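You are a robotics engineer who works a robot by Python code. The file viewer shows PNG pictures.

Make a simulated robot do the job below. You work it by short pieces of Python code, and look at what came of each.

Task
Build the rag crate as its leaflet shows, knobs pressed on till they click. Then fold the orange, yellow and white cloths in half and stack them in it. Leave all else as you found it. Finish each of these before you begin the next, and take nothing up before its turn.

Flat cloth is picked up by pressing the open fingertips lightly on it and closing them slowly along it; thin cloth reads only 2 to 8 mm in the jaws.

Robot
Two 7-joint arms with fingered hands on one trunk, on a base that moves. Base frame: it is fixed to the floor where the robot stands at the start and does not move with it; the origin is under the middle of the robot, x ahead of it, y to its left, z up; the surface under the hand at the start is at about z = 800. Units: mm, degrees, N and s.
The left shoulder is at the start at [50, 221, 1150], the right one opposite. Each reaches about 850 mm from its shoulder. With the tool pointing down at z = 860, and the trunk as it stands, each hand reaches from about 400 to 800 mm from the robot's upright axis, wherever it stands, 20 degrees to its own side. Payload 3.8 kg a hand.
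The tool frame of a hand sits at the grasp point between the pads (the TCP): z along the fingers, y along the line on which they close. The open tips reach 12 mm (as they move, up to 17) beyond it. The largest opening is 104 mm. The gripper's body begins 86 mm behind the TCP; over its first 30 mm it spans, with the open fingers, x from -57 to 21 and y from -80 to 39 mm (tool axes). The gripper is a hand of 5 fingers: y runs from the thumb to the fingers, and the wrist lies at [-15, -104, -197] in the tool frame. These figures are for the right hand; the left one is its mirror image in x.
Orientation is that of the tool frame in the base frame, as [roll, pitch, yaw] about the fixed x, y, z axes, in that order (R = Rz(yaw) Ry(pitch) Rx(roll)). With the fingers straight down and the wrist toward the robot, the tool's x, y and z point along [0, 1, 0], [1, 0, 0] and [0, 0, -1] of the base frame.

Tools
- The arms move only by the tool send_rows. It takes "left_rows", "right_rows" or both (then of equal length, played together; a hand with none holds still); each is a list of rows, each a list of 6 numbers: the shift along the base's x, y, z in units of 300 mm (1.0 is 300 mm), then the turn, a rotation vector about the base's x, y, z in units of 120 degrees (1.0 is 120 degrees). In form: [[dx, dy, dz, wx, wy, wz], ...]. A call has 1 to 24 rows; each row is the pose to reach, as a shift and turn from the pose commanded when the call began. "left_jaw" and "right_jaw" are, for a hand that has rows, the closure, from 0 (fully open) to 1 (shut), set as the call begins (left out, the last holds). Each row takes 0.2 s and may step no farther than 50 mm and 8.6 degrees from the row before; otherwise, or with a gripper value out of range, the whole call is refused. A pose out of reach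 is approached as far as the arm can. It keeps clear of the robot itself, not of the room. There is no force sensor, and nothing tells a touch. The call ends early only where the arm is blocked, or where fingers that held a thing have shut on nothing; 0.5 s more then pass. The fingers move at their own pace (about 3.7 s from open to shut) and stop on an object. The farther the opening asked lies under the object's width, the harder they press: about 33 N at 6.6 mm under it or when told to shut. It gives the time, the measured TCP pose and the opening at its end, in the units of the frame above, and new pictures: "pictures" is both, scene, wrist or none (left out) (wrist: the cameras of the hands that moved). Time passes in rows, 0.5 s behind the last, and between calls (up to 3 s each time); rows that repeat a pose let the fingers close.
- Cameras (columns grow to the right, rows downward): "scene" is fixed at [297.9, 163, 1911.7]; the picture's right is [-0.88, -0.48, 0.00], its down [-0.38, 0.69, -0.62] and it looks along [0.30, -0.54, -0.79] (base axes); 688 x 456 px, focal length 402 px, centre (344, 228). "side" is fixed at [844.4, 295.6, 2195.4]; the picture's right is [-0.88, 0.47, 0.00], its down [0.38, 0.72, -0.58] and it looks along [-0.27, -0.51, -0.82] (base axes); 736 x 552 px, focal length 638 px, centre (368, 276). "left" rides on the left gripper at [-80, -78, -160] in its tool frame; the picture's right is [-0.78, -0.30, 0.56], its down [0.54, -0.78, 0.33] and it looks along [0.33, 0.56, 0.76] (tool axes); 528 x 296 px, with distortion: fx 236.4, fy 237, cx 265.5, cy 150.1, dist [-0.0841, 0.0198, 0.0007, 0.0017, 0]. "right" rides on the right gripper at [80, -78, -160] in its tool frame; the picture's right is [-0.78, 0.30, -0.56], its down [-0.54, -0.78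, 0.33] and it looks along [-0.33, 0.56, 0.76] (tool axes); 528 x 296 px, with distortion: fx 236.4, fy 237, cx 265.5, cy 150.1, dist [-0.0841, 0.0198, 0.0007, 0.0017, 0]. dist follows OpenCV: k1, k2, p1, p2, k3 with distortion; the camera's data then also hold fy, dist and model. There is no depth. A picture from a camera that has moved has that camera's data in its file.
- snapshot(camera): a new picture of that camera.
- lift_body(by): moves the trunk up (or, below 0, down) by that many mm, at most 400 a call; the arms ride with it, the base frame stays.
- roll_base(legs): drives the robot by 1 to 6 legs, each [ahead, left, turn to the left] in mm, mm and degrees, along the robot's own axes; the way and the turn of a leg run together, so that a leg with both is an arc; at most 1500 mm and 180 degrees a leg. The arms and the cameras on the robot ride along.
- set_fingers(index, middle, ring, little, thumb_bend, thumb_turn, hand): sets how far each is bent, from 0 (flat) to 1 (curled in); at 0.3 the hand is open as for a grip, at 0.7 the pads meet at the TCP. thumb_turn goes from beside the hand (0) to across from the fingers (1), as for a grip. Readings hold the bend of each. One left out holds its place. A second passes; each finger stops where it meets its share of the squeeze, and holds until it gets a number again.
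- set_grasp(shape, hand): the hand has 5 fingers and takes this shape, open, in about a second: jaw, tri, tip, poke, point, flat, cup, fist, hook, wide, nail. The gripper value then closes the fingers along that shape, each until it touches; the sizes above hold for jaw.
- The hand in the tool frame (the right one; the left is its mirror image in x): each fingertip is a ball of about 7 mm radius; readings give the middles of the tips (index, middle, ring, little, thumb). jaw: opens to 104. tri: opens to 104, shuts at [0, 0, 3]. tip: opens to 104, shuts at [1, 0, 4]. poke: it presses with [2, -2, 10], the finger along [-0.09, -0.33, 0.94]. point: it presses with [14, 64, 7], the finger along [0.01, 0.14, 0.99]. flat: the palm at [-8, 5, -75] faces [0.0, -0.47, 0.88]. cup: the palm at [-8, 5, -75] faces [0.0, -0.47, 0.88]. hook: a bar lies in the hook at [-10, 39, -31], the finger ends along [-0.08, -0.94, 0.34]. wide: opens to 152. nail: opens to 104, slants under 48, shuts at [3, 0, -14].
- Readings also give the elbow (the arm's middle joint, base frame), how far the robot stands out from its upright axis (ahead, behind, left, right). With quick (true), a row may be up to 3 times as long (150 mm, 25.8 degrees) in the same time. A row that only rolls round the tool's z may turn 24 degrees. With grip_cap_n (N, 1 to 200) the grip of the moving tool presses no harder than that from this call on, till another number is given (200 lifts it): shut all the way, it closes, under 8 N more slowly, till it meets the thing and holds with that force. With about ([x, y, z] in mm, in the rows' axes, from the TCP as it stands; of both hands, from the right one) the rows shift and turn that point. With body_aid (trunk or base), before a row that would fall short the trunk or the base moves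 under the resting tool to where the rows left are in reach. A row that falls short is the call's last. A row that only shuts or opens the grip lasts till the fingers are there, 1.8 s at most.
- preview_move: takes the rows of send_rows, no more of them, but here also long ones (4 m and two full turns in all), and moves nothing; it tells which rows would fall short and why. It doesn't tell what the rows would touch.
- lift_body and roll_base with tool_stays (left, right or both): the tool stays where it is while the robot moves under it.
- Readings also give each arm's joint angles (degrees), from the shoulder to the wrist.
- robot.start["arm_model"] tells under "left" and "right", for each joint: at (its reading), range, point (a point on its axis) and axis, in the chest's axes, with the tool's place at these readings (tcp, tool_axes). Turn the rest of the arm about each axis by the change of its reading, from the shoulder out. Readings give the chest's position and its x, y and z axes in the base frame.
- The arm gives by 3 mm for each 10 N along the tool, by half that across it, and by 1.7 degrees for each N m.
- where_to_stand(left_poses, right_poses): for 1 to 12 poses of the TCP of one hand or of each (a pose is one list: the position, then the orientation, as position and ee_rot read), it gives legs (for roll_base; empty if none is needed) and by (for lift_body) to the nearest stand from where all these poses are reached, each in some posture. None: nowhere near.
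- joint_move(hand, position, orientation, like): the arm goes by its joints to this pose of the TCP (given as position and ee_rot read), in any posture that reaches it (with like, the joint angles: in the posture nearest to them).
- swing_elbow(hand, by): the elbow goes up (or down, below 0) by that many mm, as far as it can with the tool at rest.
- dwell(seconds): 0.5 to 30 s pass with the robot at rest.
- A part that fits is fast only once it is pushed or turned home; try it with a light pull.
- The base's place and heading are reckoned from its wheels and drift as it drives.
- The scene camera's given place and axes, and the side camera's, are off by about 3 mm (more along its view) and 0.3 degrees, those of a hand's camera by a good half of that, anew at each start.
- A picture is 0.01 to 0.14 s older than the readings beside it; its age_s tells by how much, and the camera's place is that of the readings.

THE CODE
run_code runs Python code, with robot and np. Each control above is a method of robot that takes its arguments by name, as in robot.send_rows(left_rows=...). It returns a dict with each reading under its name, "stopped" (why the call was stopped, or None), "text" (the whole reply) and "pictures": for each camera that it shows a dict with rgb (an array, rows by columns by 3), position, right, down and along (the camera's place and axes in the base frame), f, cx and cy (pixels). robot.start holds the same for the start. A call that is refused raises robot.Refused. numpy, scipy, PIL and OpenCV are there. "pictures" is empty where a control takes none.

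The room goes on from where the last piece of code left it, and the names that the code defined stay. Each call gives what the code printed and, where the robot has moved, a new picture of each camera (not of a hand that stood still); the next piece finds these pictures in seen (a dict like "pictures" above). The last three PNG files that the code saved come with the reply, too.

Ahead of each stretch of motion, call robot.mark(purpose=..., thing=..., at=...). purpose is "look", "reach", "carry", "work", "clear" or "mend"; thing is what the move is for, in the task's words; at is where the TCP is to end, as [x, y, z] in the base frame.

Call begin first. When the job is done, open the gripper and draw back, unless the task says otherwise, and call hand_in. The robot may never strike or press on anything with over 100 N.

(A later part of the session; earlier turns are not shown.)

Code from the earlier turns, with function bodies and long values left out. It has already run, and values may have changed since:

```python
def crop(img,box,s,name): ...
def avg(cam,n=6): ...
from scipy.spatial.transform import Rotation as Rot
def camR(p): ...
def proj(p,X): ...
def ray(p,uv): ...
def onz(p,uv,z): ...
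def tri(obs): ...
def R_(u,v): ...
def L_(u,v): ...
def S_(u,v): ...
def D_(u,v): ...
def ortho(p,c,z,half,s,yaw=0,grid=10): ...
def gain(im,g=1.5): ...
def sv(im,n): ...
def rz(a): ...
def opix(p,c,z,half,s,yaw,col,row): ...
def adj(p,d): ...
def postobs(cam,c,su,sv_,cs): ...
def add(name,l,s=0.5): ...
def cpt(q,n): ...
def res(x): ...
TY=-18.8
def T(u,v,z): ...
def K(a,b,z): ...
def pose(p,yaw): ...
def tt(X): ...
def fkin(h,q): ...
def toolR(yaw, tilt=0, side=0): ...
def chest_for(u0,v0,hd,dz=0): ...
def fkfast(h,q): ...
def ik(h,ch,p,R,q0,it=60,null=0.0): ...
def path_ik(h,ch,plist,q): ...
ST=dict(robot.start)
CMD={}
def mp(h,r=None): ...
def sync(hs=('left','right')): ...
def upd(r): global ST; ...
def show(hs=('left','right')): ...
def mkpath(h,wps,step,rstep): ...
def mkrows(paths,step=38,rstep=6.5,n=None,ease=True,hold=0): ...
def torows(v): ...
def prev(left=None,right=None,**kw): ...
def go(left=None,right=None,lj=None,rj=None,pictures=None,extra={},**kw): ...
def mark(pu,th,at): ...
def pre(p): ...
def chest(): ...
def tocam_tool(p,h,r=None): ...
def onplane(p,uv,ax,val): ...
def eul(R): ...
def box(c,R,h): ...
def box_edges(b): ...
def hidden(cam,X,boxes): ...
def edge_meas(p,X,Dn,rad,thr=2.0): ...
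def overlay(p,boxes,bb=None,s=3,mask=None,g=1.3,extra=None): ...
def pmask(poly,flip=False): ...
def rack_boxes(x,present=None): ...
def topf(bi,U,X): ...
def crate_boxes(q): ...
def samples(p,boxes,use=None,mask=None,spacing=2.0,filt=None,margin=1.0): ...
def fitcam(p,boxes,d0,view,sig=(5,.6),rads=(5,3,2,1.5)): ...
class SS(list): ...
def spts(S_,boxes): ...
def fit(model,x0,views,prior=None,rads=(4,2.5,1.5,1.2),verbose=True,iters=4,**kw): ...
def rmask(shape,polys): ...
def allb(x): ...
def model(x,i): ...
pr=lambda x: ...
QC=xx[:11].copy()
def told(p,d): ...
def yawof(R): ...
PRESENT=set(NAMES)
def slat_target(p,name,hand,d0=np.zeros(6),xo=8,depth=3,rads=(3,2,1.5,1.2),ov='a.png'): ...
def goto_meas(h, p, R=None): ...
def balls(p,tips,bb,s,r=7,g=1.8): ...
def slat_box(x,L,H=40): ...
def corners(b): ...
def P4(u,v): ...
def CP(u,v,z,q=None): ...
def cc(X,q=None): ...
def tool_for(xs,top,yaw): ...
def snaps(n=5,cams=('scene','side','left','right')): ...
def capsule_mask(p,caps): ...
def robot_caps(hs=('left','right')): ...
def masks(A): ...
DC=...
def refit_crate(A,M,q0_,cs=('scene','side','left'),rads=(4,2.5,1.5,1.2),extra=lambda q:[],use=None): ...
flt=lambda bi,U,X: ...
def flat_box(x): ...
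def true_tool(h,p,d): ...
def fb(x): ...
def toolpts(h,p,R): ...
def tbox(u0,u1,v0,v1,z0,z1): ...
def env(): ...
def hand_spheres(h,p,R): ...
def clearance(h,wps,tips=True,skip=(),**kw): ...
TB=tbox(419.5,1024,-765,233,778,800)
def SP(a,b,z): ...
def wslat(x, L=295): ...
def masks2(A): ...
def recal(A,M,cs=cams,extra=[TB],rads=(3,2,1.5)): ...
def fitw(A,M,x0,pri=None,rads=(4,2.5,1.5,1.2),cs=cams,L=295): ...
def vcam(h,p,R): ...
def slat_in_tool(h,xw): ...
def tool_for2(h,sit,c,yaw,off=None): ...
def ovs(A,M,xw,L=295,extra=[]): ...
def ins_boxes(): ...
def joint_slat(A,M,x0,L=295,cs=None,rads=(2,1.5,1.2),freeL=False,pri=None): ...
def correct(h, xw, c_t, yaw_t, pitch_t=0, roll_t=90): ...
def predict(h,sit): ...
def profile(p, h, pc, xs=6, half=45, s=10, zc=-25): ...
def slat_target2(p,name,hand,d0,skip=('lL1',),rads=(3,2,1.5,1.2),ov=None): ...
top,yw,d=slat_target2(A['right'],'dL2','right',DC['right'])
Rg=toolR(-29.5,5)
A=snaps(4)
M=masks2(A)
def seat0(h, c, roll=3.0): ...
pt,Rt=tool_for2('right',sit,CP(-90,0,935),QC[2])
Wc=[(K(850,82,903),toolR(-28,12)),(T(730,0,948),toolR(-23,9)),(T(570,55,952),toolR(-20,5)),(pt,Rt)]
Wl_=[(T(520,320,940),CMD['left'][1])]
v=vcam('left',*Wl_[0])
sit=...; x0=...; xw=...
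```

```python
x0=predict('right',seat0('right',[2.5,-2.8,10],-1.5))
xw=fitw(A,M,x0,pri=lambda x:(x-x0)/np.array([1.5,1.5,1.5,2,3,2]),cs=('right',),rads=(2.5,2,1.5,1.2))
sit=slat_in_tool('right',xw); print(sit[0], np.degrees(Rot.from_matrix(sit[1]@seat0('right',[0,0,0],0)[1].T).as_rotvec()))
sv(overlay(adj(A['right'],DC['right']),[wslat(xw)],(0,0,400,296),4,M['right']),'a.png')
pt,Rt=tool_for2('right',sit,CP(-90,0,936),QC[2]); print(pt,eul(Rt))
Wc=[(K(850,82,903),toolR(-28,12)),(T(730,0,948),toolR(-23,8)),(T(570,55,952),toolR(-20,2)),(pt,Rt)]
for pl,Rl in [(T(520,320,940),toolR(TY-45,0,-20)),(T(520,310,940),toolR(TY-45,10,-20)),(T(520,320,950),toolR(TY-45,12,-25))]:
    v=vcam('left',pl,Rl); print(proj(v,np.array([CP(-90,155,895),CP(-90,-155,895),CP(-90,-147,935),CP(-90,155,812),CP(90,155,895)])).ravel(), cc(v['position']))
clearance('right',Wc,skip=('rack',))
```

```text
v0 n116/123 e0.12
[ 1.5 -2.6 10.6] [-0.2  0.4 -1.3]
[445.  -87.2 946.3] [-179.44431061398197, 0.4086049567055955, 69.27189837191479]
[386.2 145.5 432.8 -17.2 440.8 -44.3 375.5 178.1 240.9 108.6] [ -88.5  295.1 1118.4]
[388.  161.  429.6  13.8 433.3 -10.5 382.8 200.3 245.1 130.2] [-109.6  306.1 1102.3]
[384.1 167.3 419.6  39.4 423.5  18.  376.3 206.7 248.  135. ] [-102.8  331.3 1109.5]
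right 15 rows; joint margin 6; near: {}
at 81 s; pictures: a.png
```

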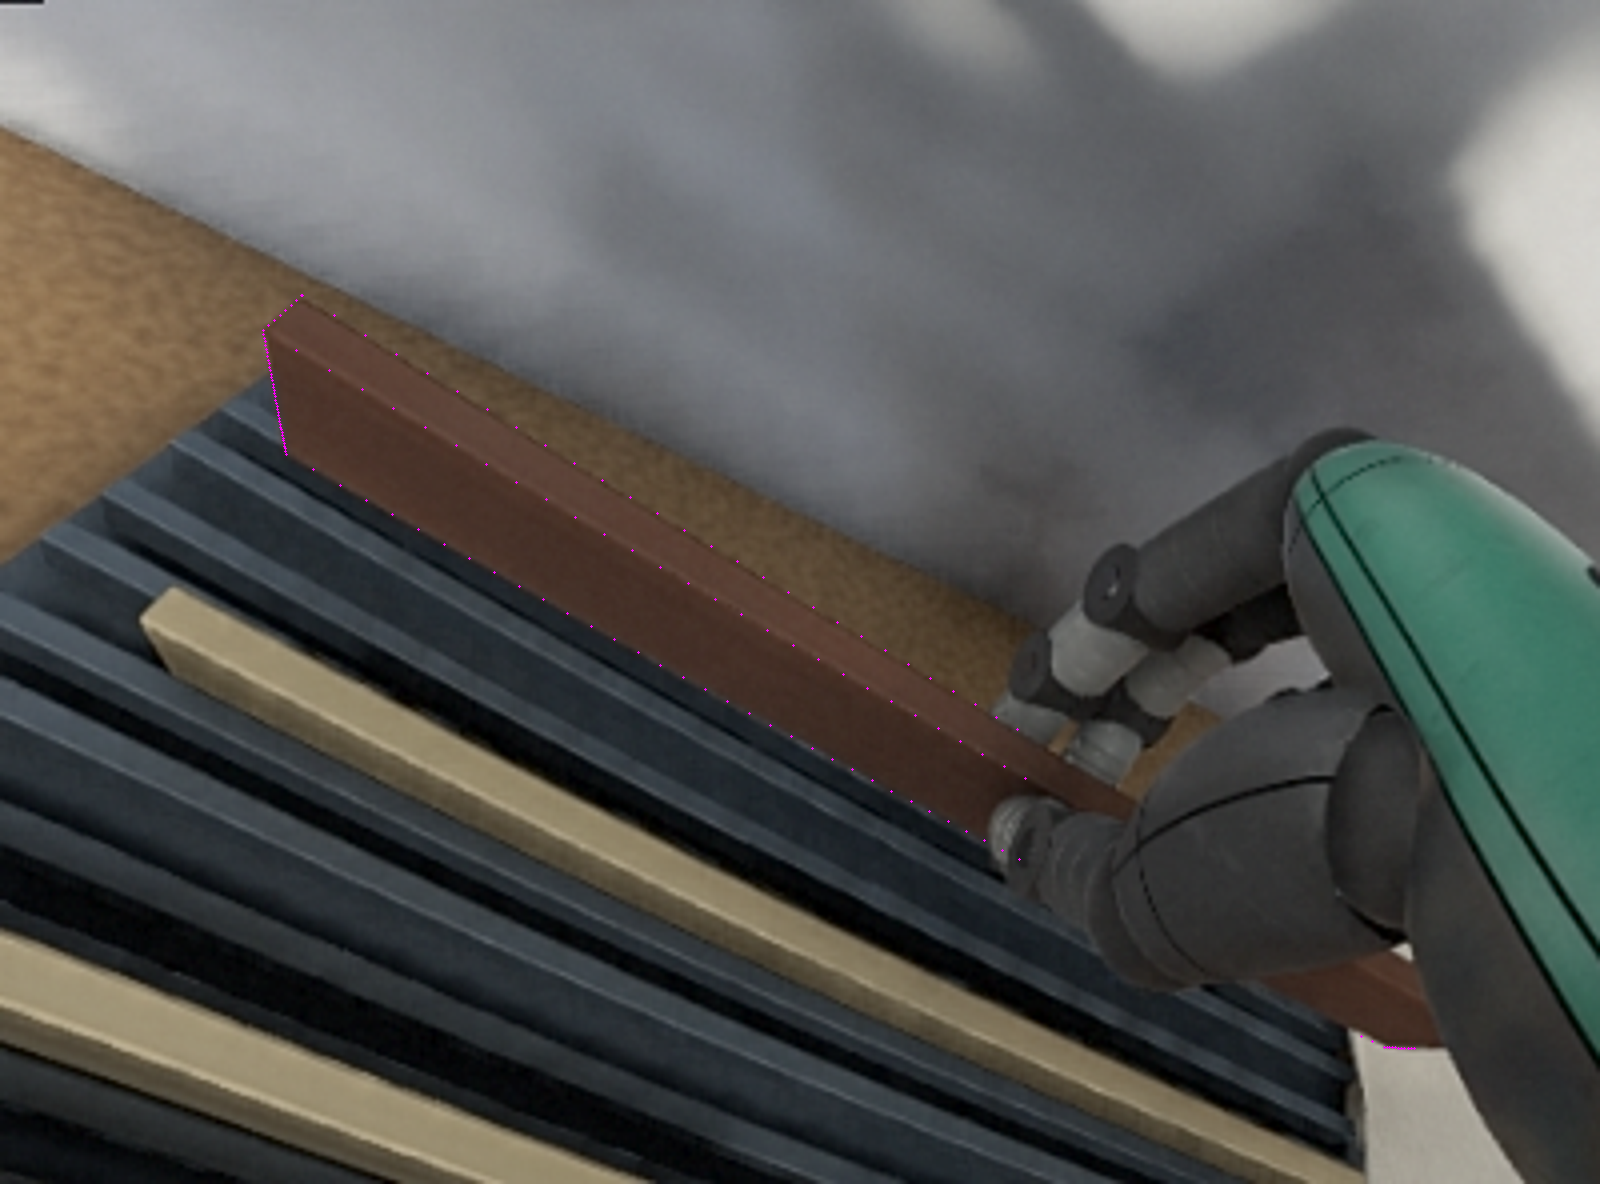

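```python
Wc=[(K(850,82,905),toolR(-28,12)),(T(730,0,952),toolR(-23,8)),(T(570,55,956),toolR(-20.5,2)),(pt,Rt)]
Wl_=[(T(530,320,950),toolR(TY-45,12,-25))]
clearance('left',Wl_); prev(right=Wc,left=Wl_,step=32)
r=go(right=Wc,left=Wl_,step=32)
show(['left','right'])
A=snaps(5); M=masks2(A)
xw=predict('right',sit); ovs(A,M,xw,extra=ins_boxes())
```

```text
left 5 rows; joint margin 18; near: {}
18 rows: every row is in reach
left fingertips at the last pose, as now bent (base frame): [[606.0, 107.0, 956.0], [621.0, 113.0, 949.0], [638.0, 167.0, 988.0], [650.0, 174.0, 989.0], [592.0, 155.0, 943.0]]
right fingertips at the last pose, as now bent (base frame): [[456.0, -82.0, 943.0], [449.0, -98.0, 943.0], [432.0, -109.0, 1012.0], [428.0, -120.0, 1017.0], [436.0, -84.0, 944.0]]
left pos [604.7 133.1 950.7] tab [529.5 320.9 950.7] rot [166.8, 24.4, 20.6] w 34.2 q [23.9, 57.0, 1.7, 94.1, 110.7, -92.3, -37.0] elb [ 192.9  414.3 1004. ] cmd-meas [ 0.1 -1.  -0.7]
right pos [445.2 -87.8 947.2] tab [449.7  60.4 947.2] rot [-179.6, 0.6, 69.5] w 3.6 q [114.6, 3.6, -98.2, 126.1, 73.6, -100.8, 134.0] elb [ 534.2 -206.9 1226.9] cmd-meas [-0.2  0.6 -0.9]
t 84.8 base [134.3, -115.0, -7.2] chest [146.8, -118.3, 1153.0] [0.9819, -0.1267, -0.1406] [-228.0, 229.0]
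at 85 s; pictures: scene, right, left, side, a.png, b.png
```

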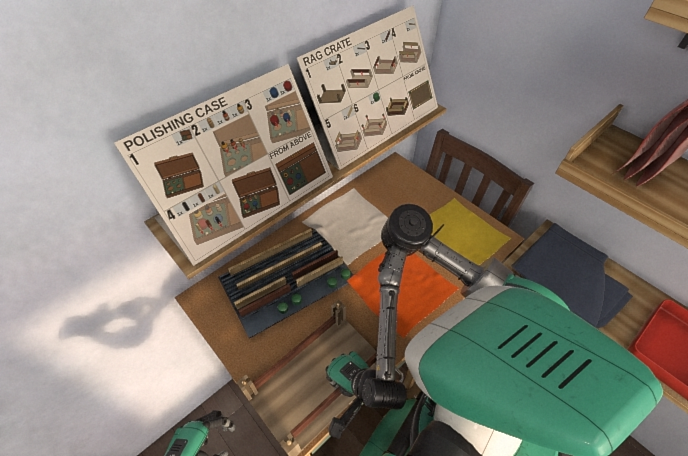

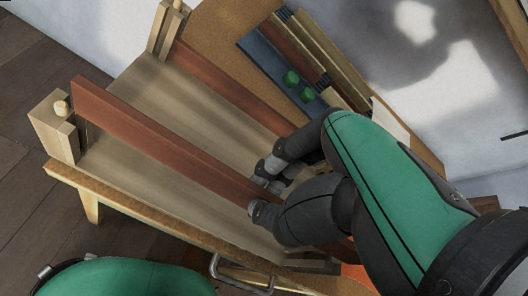

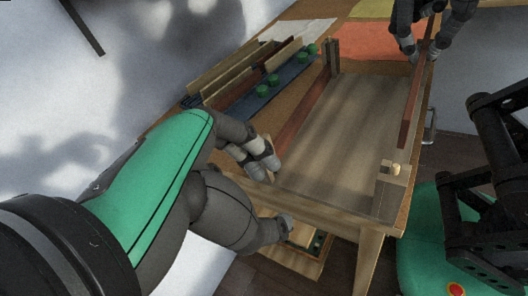

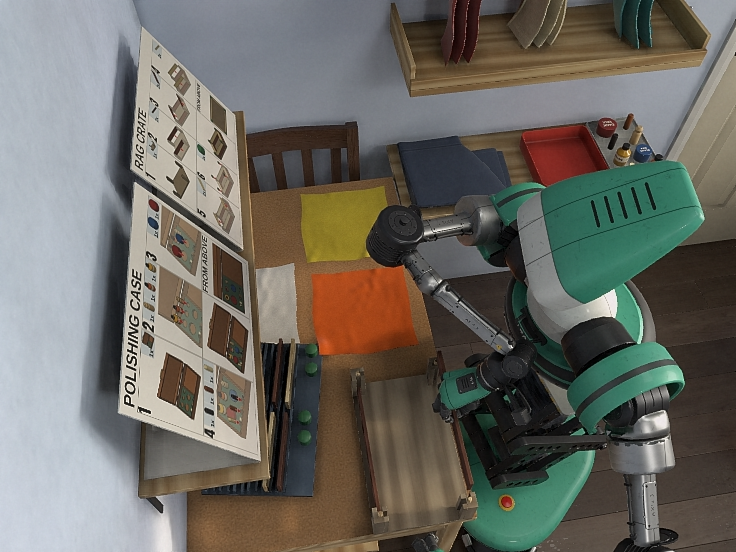

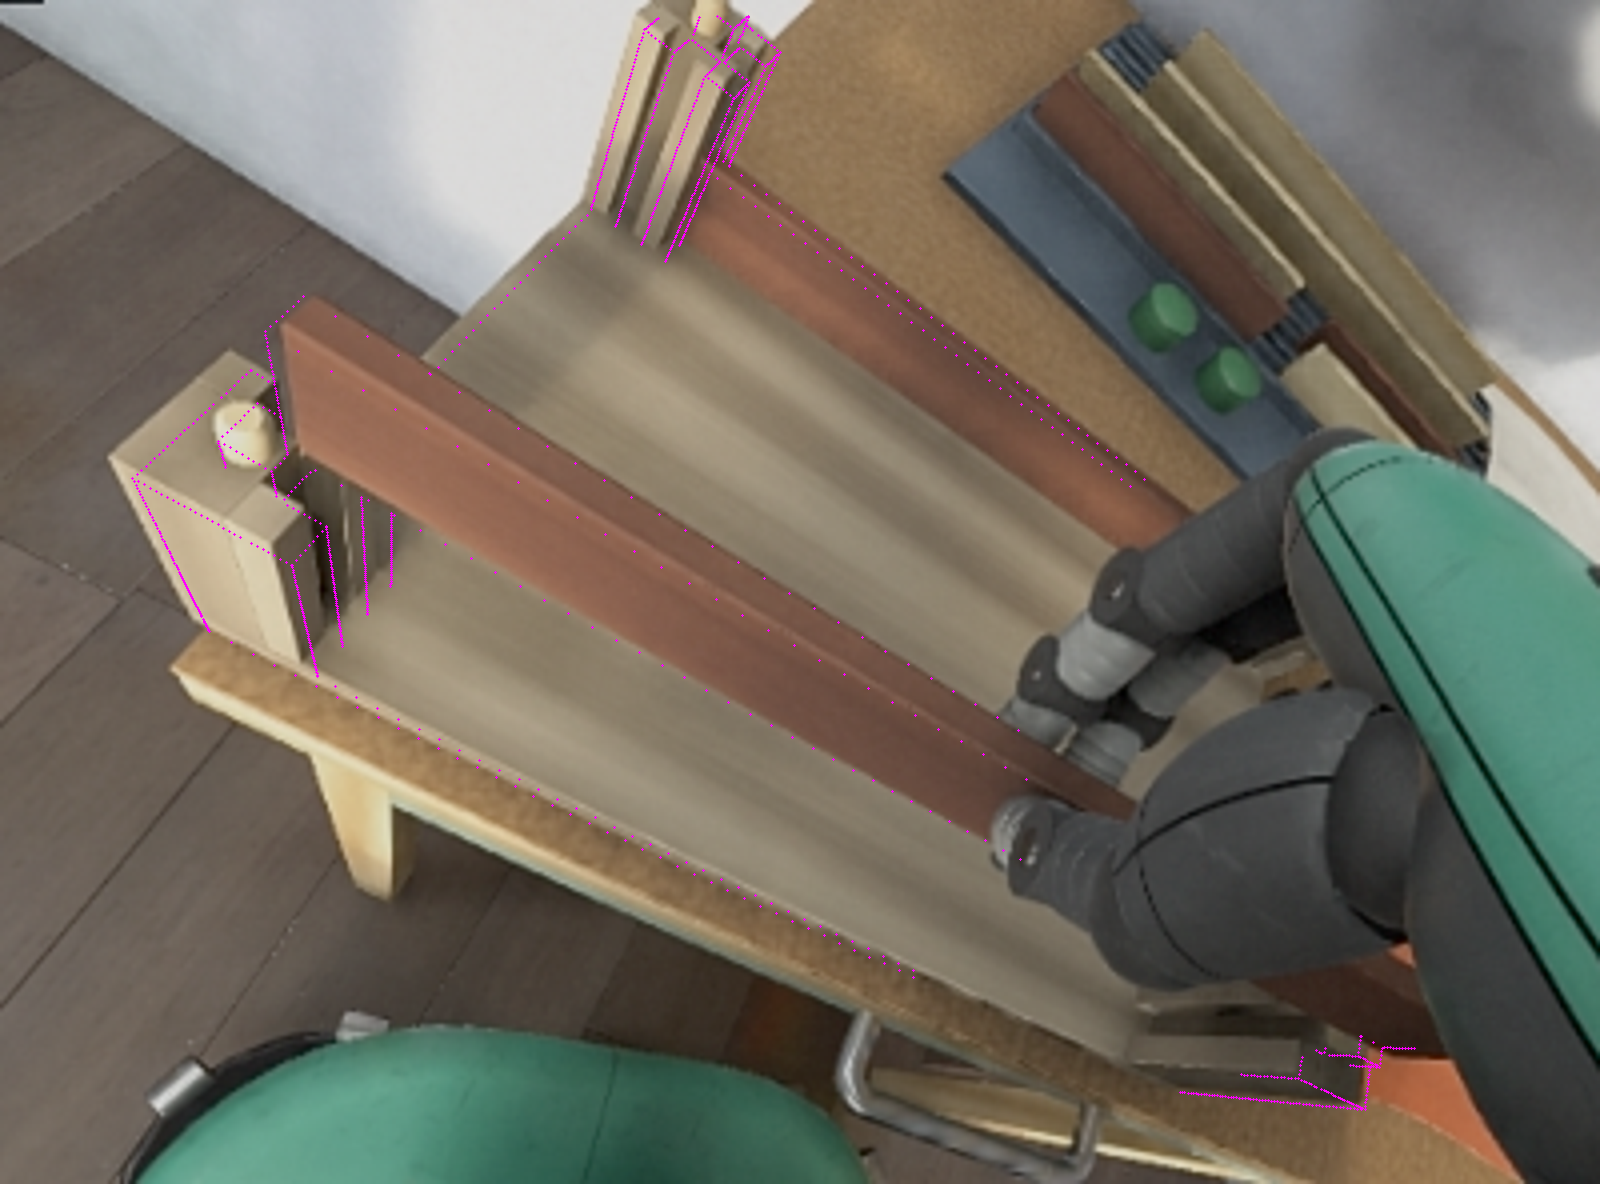

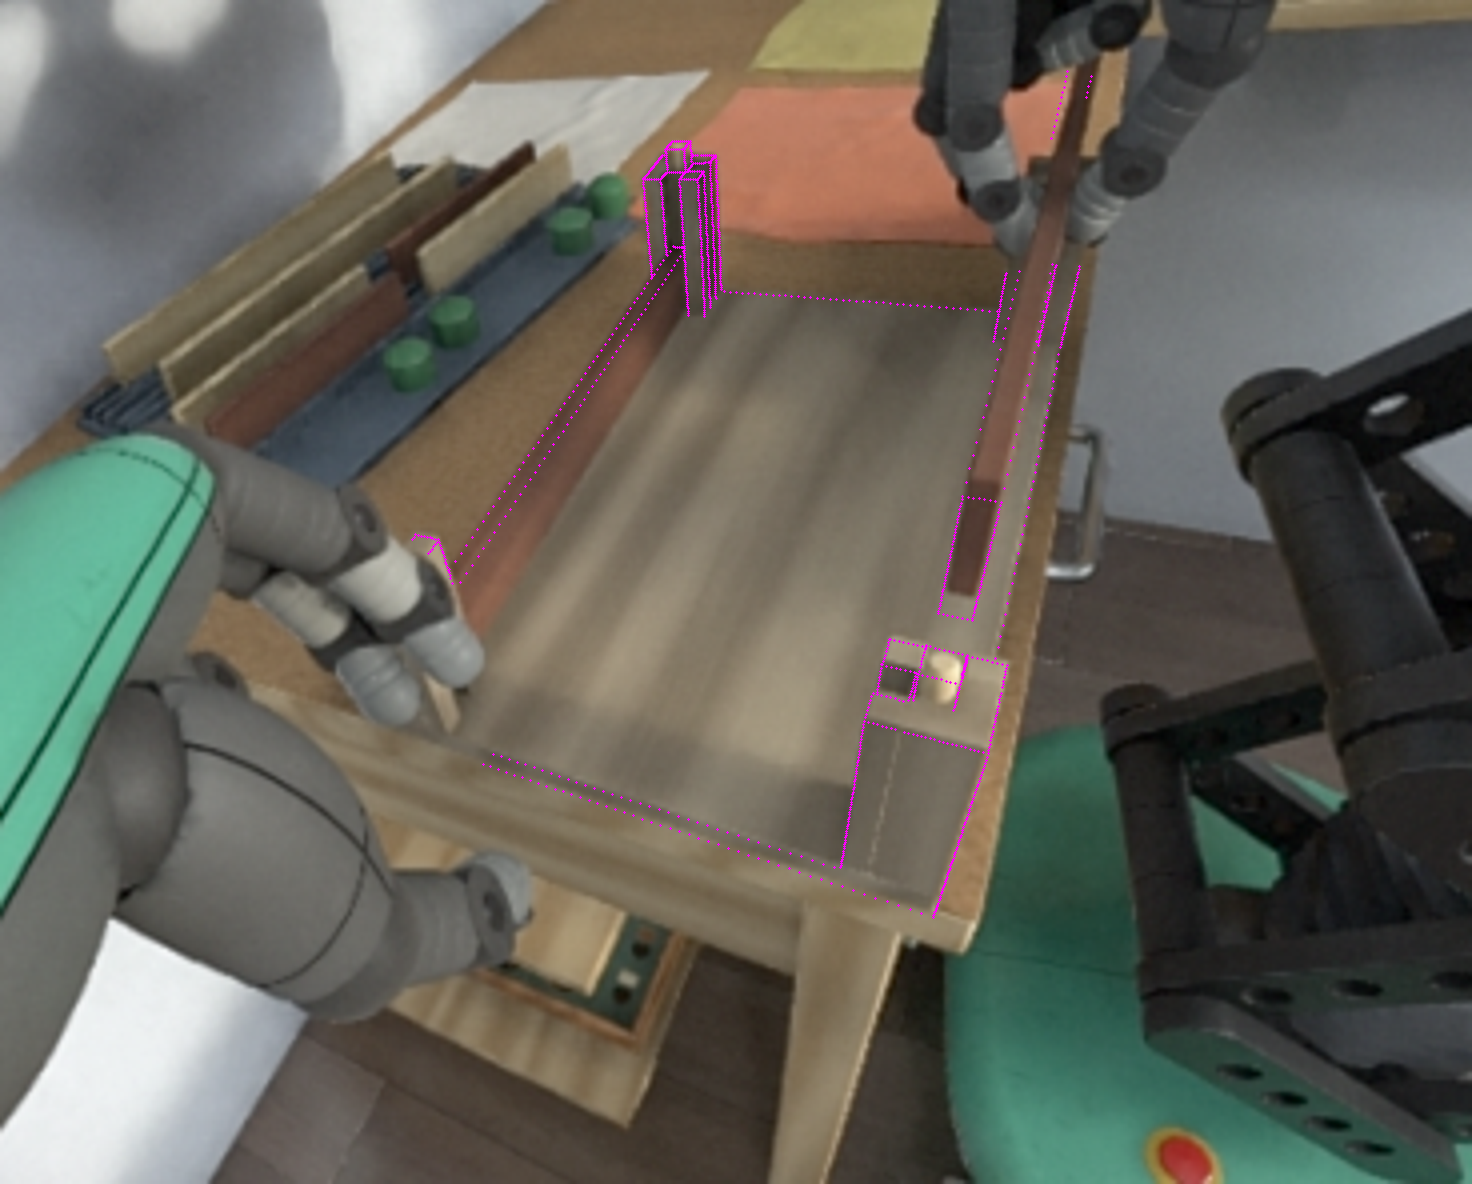

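```python
DC['right']=d+np.r_[rz(QC[2])@[0,-6,0],0,0,0]
recal(A,M,('right',),extra=[wslat(xw),TB]+ins_boxes(),rads=(5,4,3,2,1.5))
recal(A,M,('left','scene','side'),extra=[wslat(xw),TB]+ins_boxes())
x0=predict('right',sit); print(x0,cc(x0[:3]))
xw=fitw(A,M,x0,pri=lambda x:(x-x0)/np.array([3,3,3,2,4,4]),rads=(5,4,2.5,1.5,1.2))
print(xw,cc(xw[:3])); ovs(A,M,xw,extra=ins_boxes()); print(ST['right_fingertips'])
```

```text
v0 n1156/1277 e0.13
   right [-1.7 -0.6 -3.1 -0.3 -0.5  0.4]
 v0 n1246/1445 e0.23
   left [-0.5 -0.5  3.4 -0.3 -0.5  0.1]
 v0 n1639/1697 e0.16
   scene [ 2.1  0.   0.  -0.1 -0.1 -0.1]
 v0 n1688/1802 e0.24
   side [-2.3  0.6  1.1  0.  -0.3 -0.1]
[443.6 -86.9 934.5 -18.8  89.7  -0.3] [-90.2  -4.9 934.5]
 v0 n126/126 e0.31 v1 n161/172 e0.30 v2 n102/105 e0.36 v3 n113/120 e0.15
[442.2 -88.2 936.5 -19.5  88.9  -0.1] [-91.1  -6.6 936.5]
[[7.6, 7.9, 4.3], [-10.0, 7.9, 4.4], [-25.3, -4.7, -65.9], [-37.5, -4.2, -69.9], [-0.5, -9.4, 3.4]]
at 85 s; pictures: a.png, b.png
```

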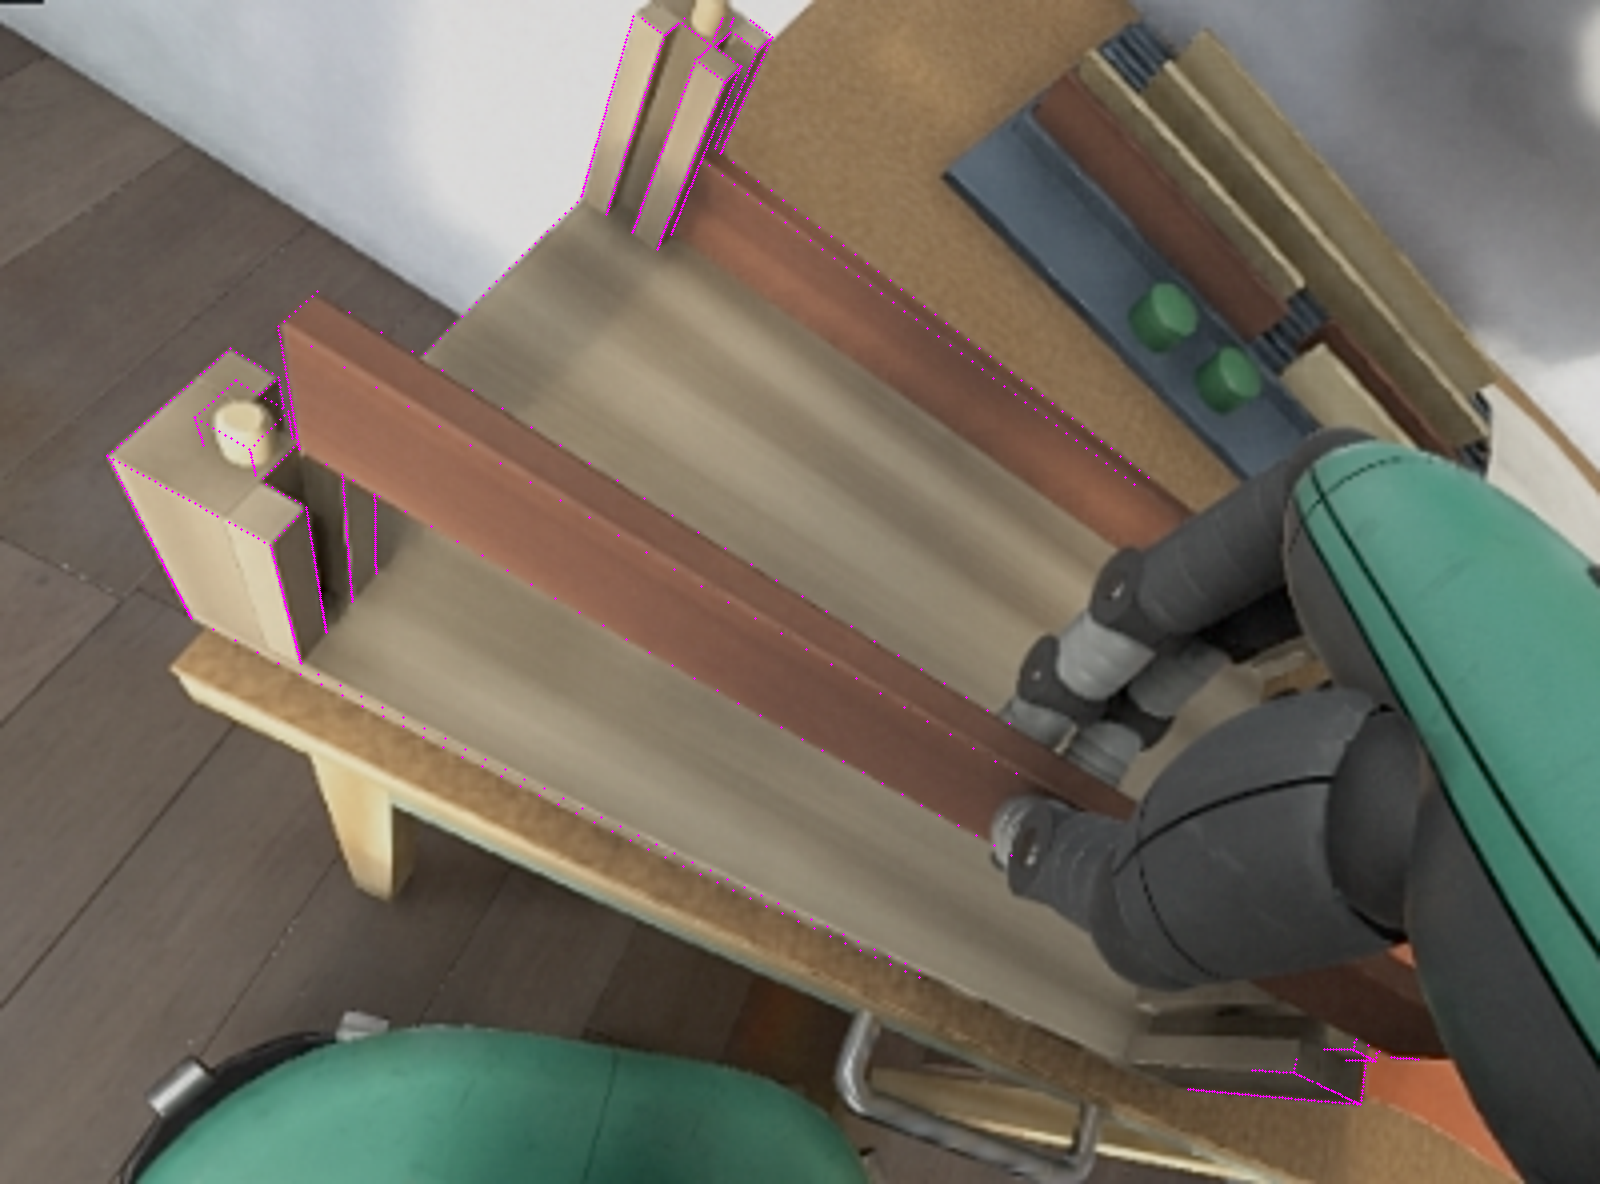

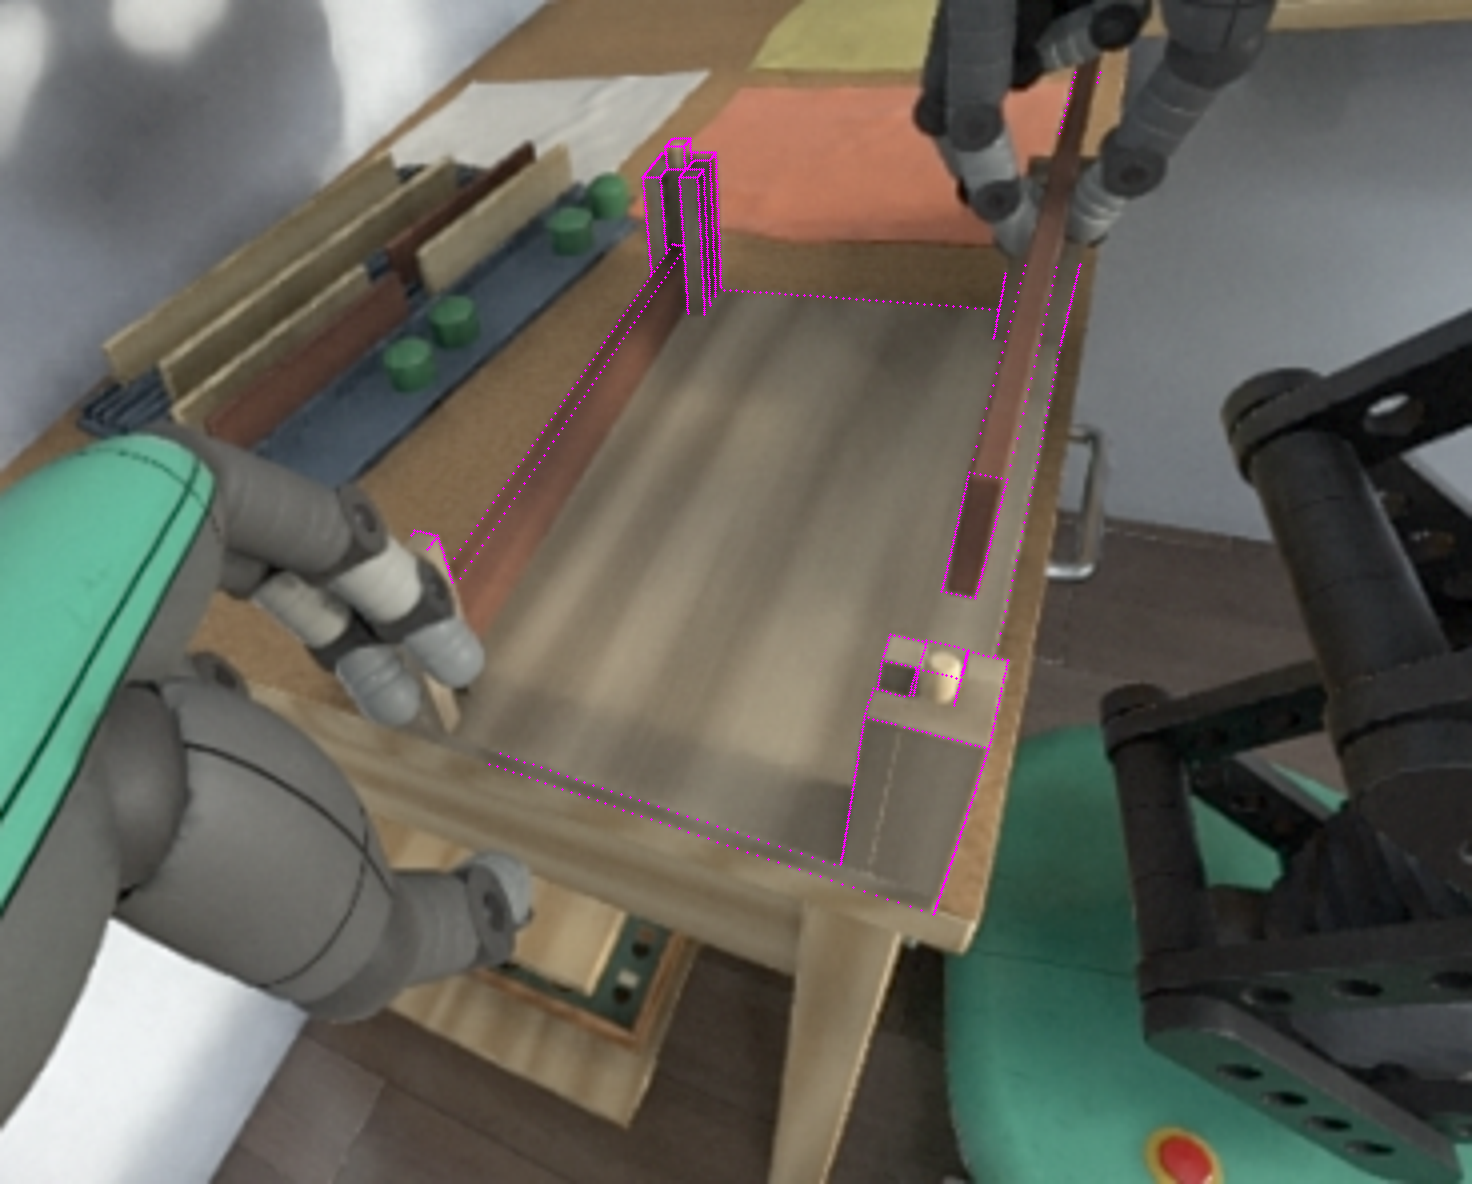

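```python
xw=joint_slat(A,M,xw)
sit=slat_in_tool('right',xw); print(sit[0])
pc,Rc=correct('right',xw,CP(-90,0,919.5),QC[2],-0.2)
print(pc-CMD['right'][0])
mid=pc+[0,0,11]
go(right=[(mid,Rc),(pc,Rc)],step=7)
show(['right'])
A=snaps(6); M=masks2(A); xw=predict('right',sit); xw=joint_slat(A,M,xw,rads=(3,2,1.5,1.2))
sv(overlay(adj(A['right'],DC['right']),crate_boxes(QC)+[wslat(xw)],(10,60,130,180),9,M['right']),'a.png')
sv(overlay(adj(A['right'],DC['right']),crate_boxes(QC)+[wslat(xw)],(270,220,390,296),9,M['right'],g=2.2),'b.png')
sv(overlay(adj(A['left'],DC['left']),crate_boxes(QC)+[wslat(xw)],(340,0,460,200),6,M['left']),'c.png')
```

```text
v0 n1331/1398 e0.17 v1 n1658/1862 e0.22 v2 n864/1024 e0.21 v3 n985/1069 e0.13
centre [-91.09  -6.65 936.43] dyaw -0.35 roll 88.90 pitch -0.10 L 295.0 sd [0.12 0.13 0.41 0.04 0.19 0.2  0.05]
 bottom ends [-89.81 140.81 916.18] [ -91.61 -154.18  916.69]
[-0.2 -3.3  8.7]
[  3.4   5.9 -17. ]
right pos [448.3 -81.4 929.9] tab [450.6  67.4 929.9] rot [-178.5, 0.7, 69.4] w 3.6 q [112.7, 2.5, -100.2, 124.0, 71.8, -99.2, 133.8] elb [ 535.3 -201.3 1217.1] cmd-meas [ 0.1  0.1 -0.6]
t 86.0 base [134.3, -115.0, -7.2] chest [146.4, -118.1, 1153.1] [0.982, -0.1267, -0.1401] [-228.0, 229.0]
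 v0 n1293/1349 e0.17 v1 n1661/1859 e0.21 v2 n872/1042 e0.21 v3 n919/1002 e0.17
centre [-90.22   1.01 919.69] dyaw -0.68 roll 90.75 pitch -0.39 L 295.0 sd [0.13 0.16 0.42 0.05 0.21 0.21 0.05]
 bottom ends [-88.74 148.37 898.7 ] [ -92.23 -146.61  900.68]
at 86 s; pictures: scene, right, side, a.png, b.png, c.png
```

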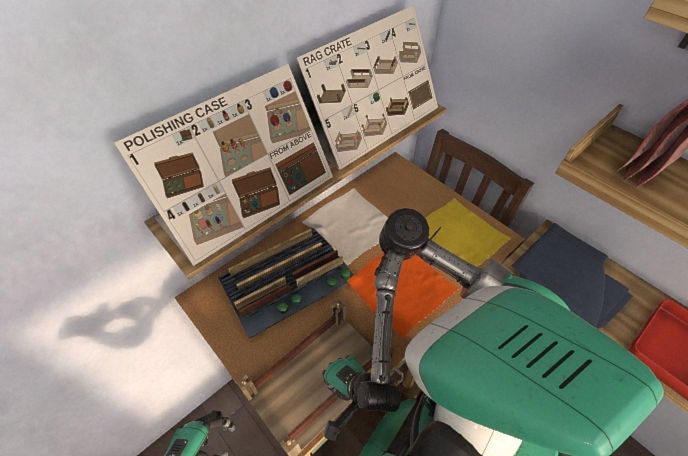

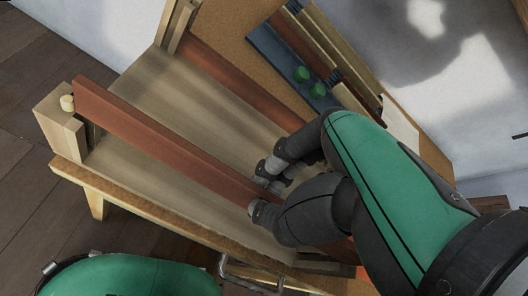

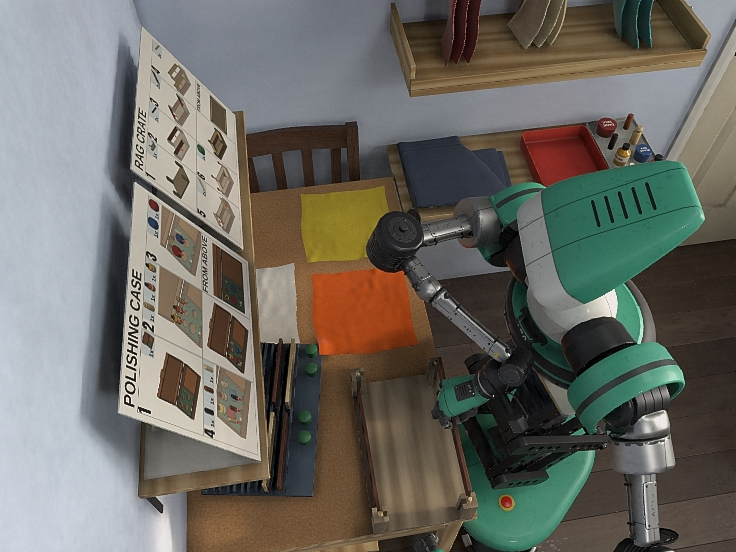

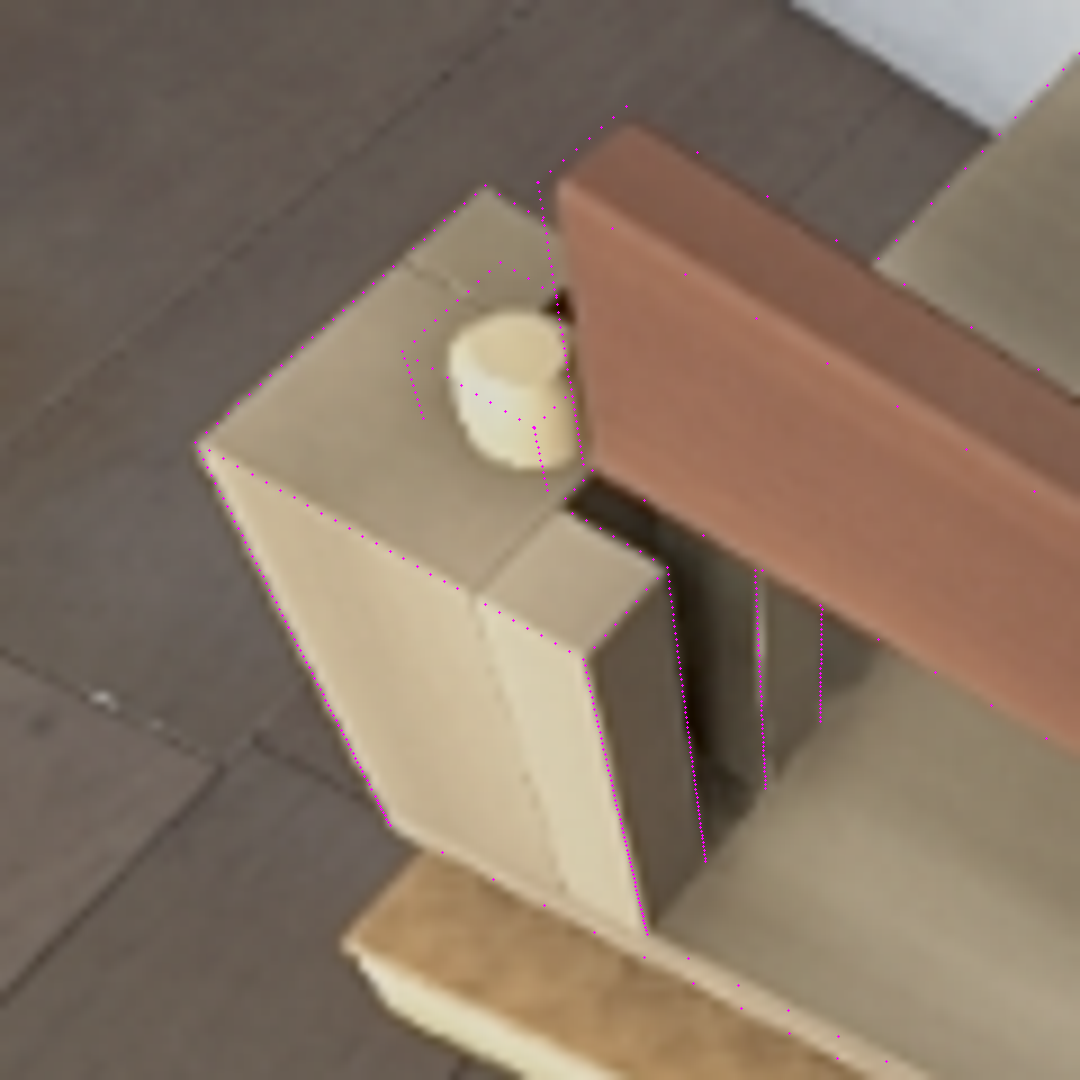

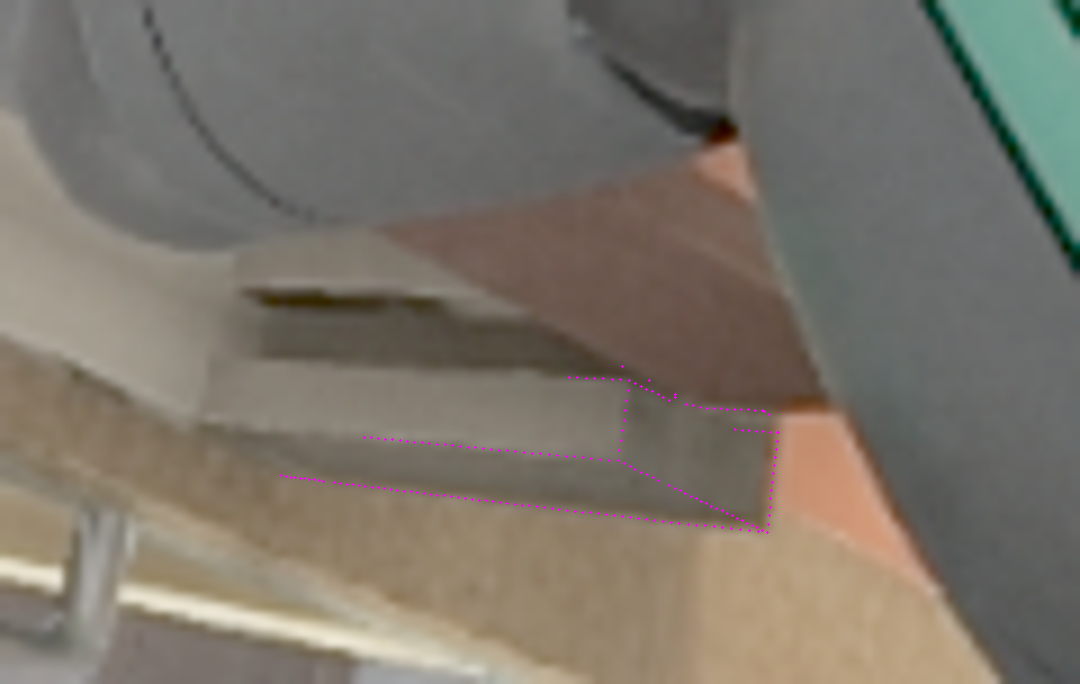

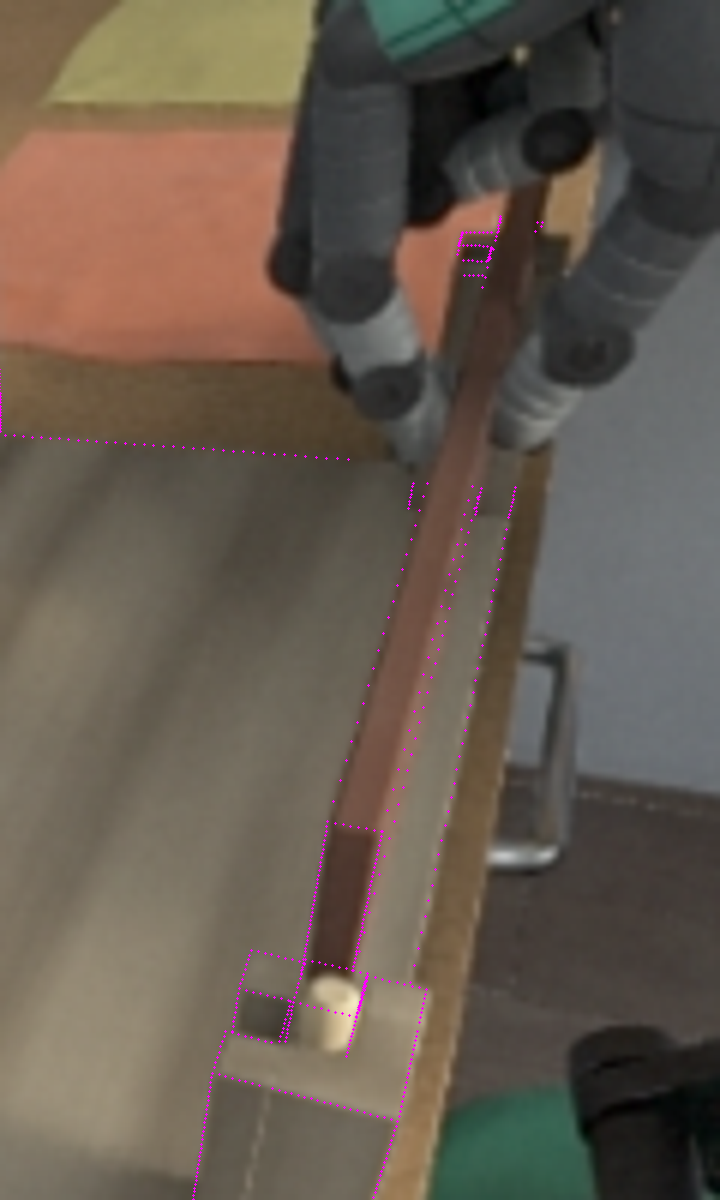

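```python
def rep(x,L=295):
    c,R,h=wslat(x[:6],L); np.set_printoptions(precision=2)
    print('  centre',cc(c),'dyaw %.2f roll %.2f pitch %.2f'%((x[3]-QC[2]+45)%90-45,x[4],x[5]),'bottom ends',cc(c+R@[20,h[1],0]),cc(c+R@[20,-h[1],0])); np.set_printoptions(precision=1)
for cs in (('right',),('left',),('scene','side'),('right','left'),('right','side','scene')):
    x=fitw(A,M,xw,pri=lambda x:(x-xw)/np.array([2,2,1.5,1,1.5,.7]),cs=cs,rads=(2,1.5,1.2)); print(cs); rep(x)
x=joint_slat(A,M,xw,freeL=True)
print(eul(CMD['right'][1]),ST['right_ee_rot'])
```

```text
v0 n111/122 e0.09
('right',)
  centre [-90.15   1.12 919.82] dyaw -0.60 roll 90.35 pitch -0.37 bottom ends [-88.73 148.49 898.87] [ -91.82 -146.49  900.76]
 v0 n117/123 e0.39
('left',)
  centre [-90.3    0.41 919.14] dyaw -0.76 roll 91.52 pitch -0.67 bottom ends [-88.88 147.66 897.43] [ -92.79 -147.29  900.87]
 v0 n119/124 e0.22 v1 n166/172 e0.17
('scene', 'side')
  centre [-90.34   0.18 919.69] dyaw -0.81 roll 91.00 pitch 0.17 bottom ends [-88.61 147.73 900.12] [ -92.77 -147.24  899.26]
 v0 n112/122 e0.16 v1 n117/125 e0.55
('right', 'left')
  centre [-90.08   1.4  919.58] dyaw -0.69 roll 90.60 pitch -0.53 bottom ends [-88.53 148.7  898.21] [ -92.06 -146.27  900.96]
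 v0 n109/121 e0.18 v1 n161/168 e0.18 v2 n117/123 e0.20
('right', 'side', 'scene')
  centre [-90.18   0.86 919.73] dyaw -0.62 roll 90.59 pitch -0.33 bottom ends [-88.8  148.23 898.87] [ -91.98 -146.74  900.6 ]
 v0 n1294/1349 e0.18 v1 n1645/1849 e0.20 v2 n874/1043 e0.21 v3 n920/1002 e0.17
centre [-90.22   1.21 919.97] dyaw -0.68 roll 90.72 pitch -0.52 L 294.3 sd [0.17 0.35 0.45 0.05 0.21 0.23 0.73]
 bottom ends [-88.74 148.14 898.63] [ -92.21 -146.08  901.31]
[-178.34779184397937, 0.5346393963917817, 69.62894401095758] [-178.5, 0.7, 69.4]
at 86 s; pictures: none, as the robot has not moved
```

```python
pc,Rc=correct('right',xw,CP(-90,0.3,918.3),QC[2],-0.35)
go(right=[(pc,Rc)],n=2,ease=False)
show(['right'])
A=snaps(6); M=masks2(A); xw=predict('right',slat_in_tool('right',xw)) if False else np.r_[CP(-90,0.3,918.3),QC[2],90,-0.35]; xw=joint_slat(A,M,xw,rads=(3,2,1.5,1.2))
```

```text
right pos [447.7 -81.5 928.7] tab [450.1  67.1 928.7] rot [-179.1, 0.7, 70.2] w 3.6 q [112.8, 2.3, -100.6, 124.6, 71.1, -99.1, 133.8] elb [ 535.3 -200.2 1217.1] cmd-meas [ 0.6 -0.5 -0.7]
t 86.9 base [134.3, -115.0, -7.2] chest [146.4, -118.2, 1153.1] [0.982, -0.1267, -0.1401] [-228.0, 229.0]
 v0 n1296/1352 e0.17 v1 n1631/1868 e0.20 v2 n853/1008 e0.19 v3 n925/1012 e0.15
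centre [-90.76  -0.28 918.89] dyaw 0.05 roll 90.02 pitch -0.85 L 295.0 sd [0.13 0.13 0.42 0.05 0.21 0.2  0.05]
 bottom ends [-90.89 146.9  896.69] [ -90.64 -148.06  901.09]
at 87 s; pictures: scene, side
```

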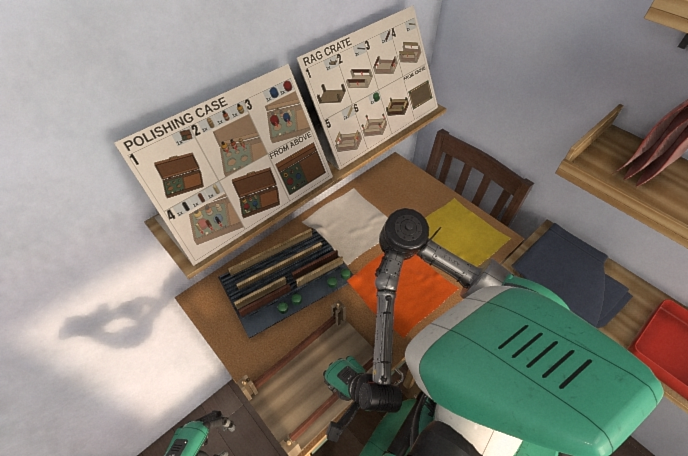

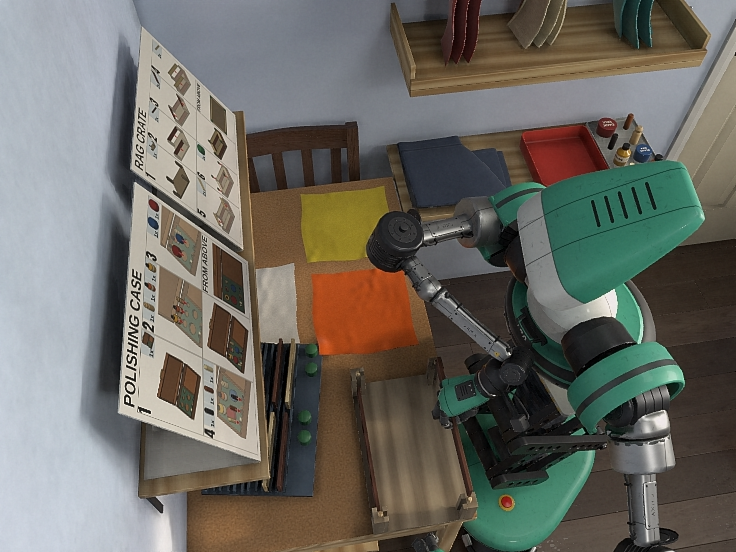

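```python
def insstate(h,xg,L=295,rads=(3,2,1.5,1.2),pics=True):
    global A,M
    A=snaps(5); M=masks2(A); x=joint_slat(A,M,xg,L=L,rads=rads); return x
sit=slat_in_tool('right',xw)
p,R=CMD['right']; dl=rz(QC[2])@np.array([0.6,0.3,0])
go(right=[(p+dl+[0,0,-1.5],R),(p+dl+[0,0,-17],R)],step=3.5,ease=False)
show(['right'])
A=snaps(5); M=masks2(A); xw=joint_slat(A,M,predict('right',sit),rads=(3,2,1.5,1.2))
sv(overlay(adj(A['right'],DC['right']),crate_boxes(QC)+[wslat(xw)],(0,40,400,296),4,M['right']),'a.png')
```

```text
right pos [448.5 -81.8 911.6] tab [450.9  67.1 911.6] rot [-179.2, 0.7, 70.2] w 3.6 q [111.4, 1.6, -103.0, 124.2, 68.8, -98.1, 134.8] elb [ 536.  -196.8 1209. ] cmd-meas [ 0.4 -0.1 -0.6]
t 88.3 base [134.3, -115.0, -7.2] chest [146.3, -118.1, 1153.1] [0.982, -0.1267, -0.1401] [-228.0, 229.0]
 v0 n1256/1320 e0.17 v1 n1628/1850 e0.20 v2 n788/925 e0.20 v3 n799/910 e0.17
centre [-90.02   1.65 901.62] dyaw 0.34 roll 90.11 pitch -0.74 L 295.0 sd [0.17 0.17 0.49 0.08 0.26 0.23 0.05]
 bottom ends [-90.94 148.87 879.71] [ -89.18 -146.1   883.54]
at 88 s; pictures: scene, right, side, a.png
```

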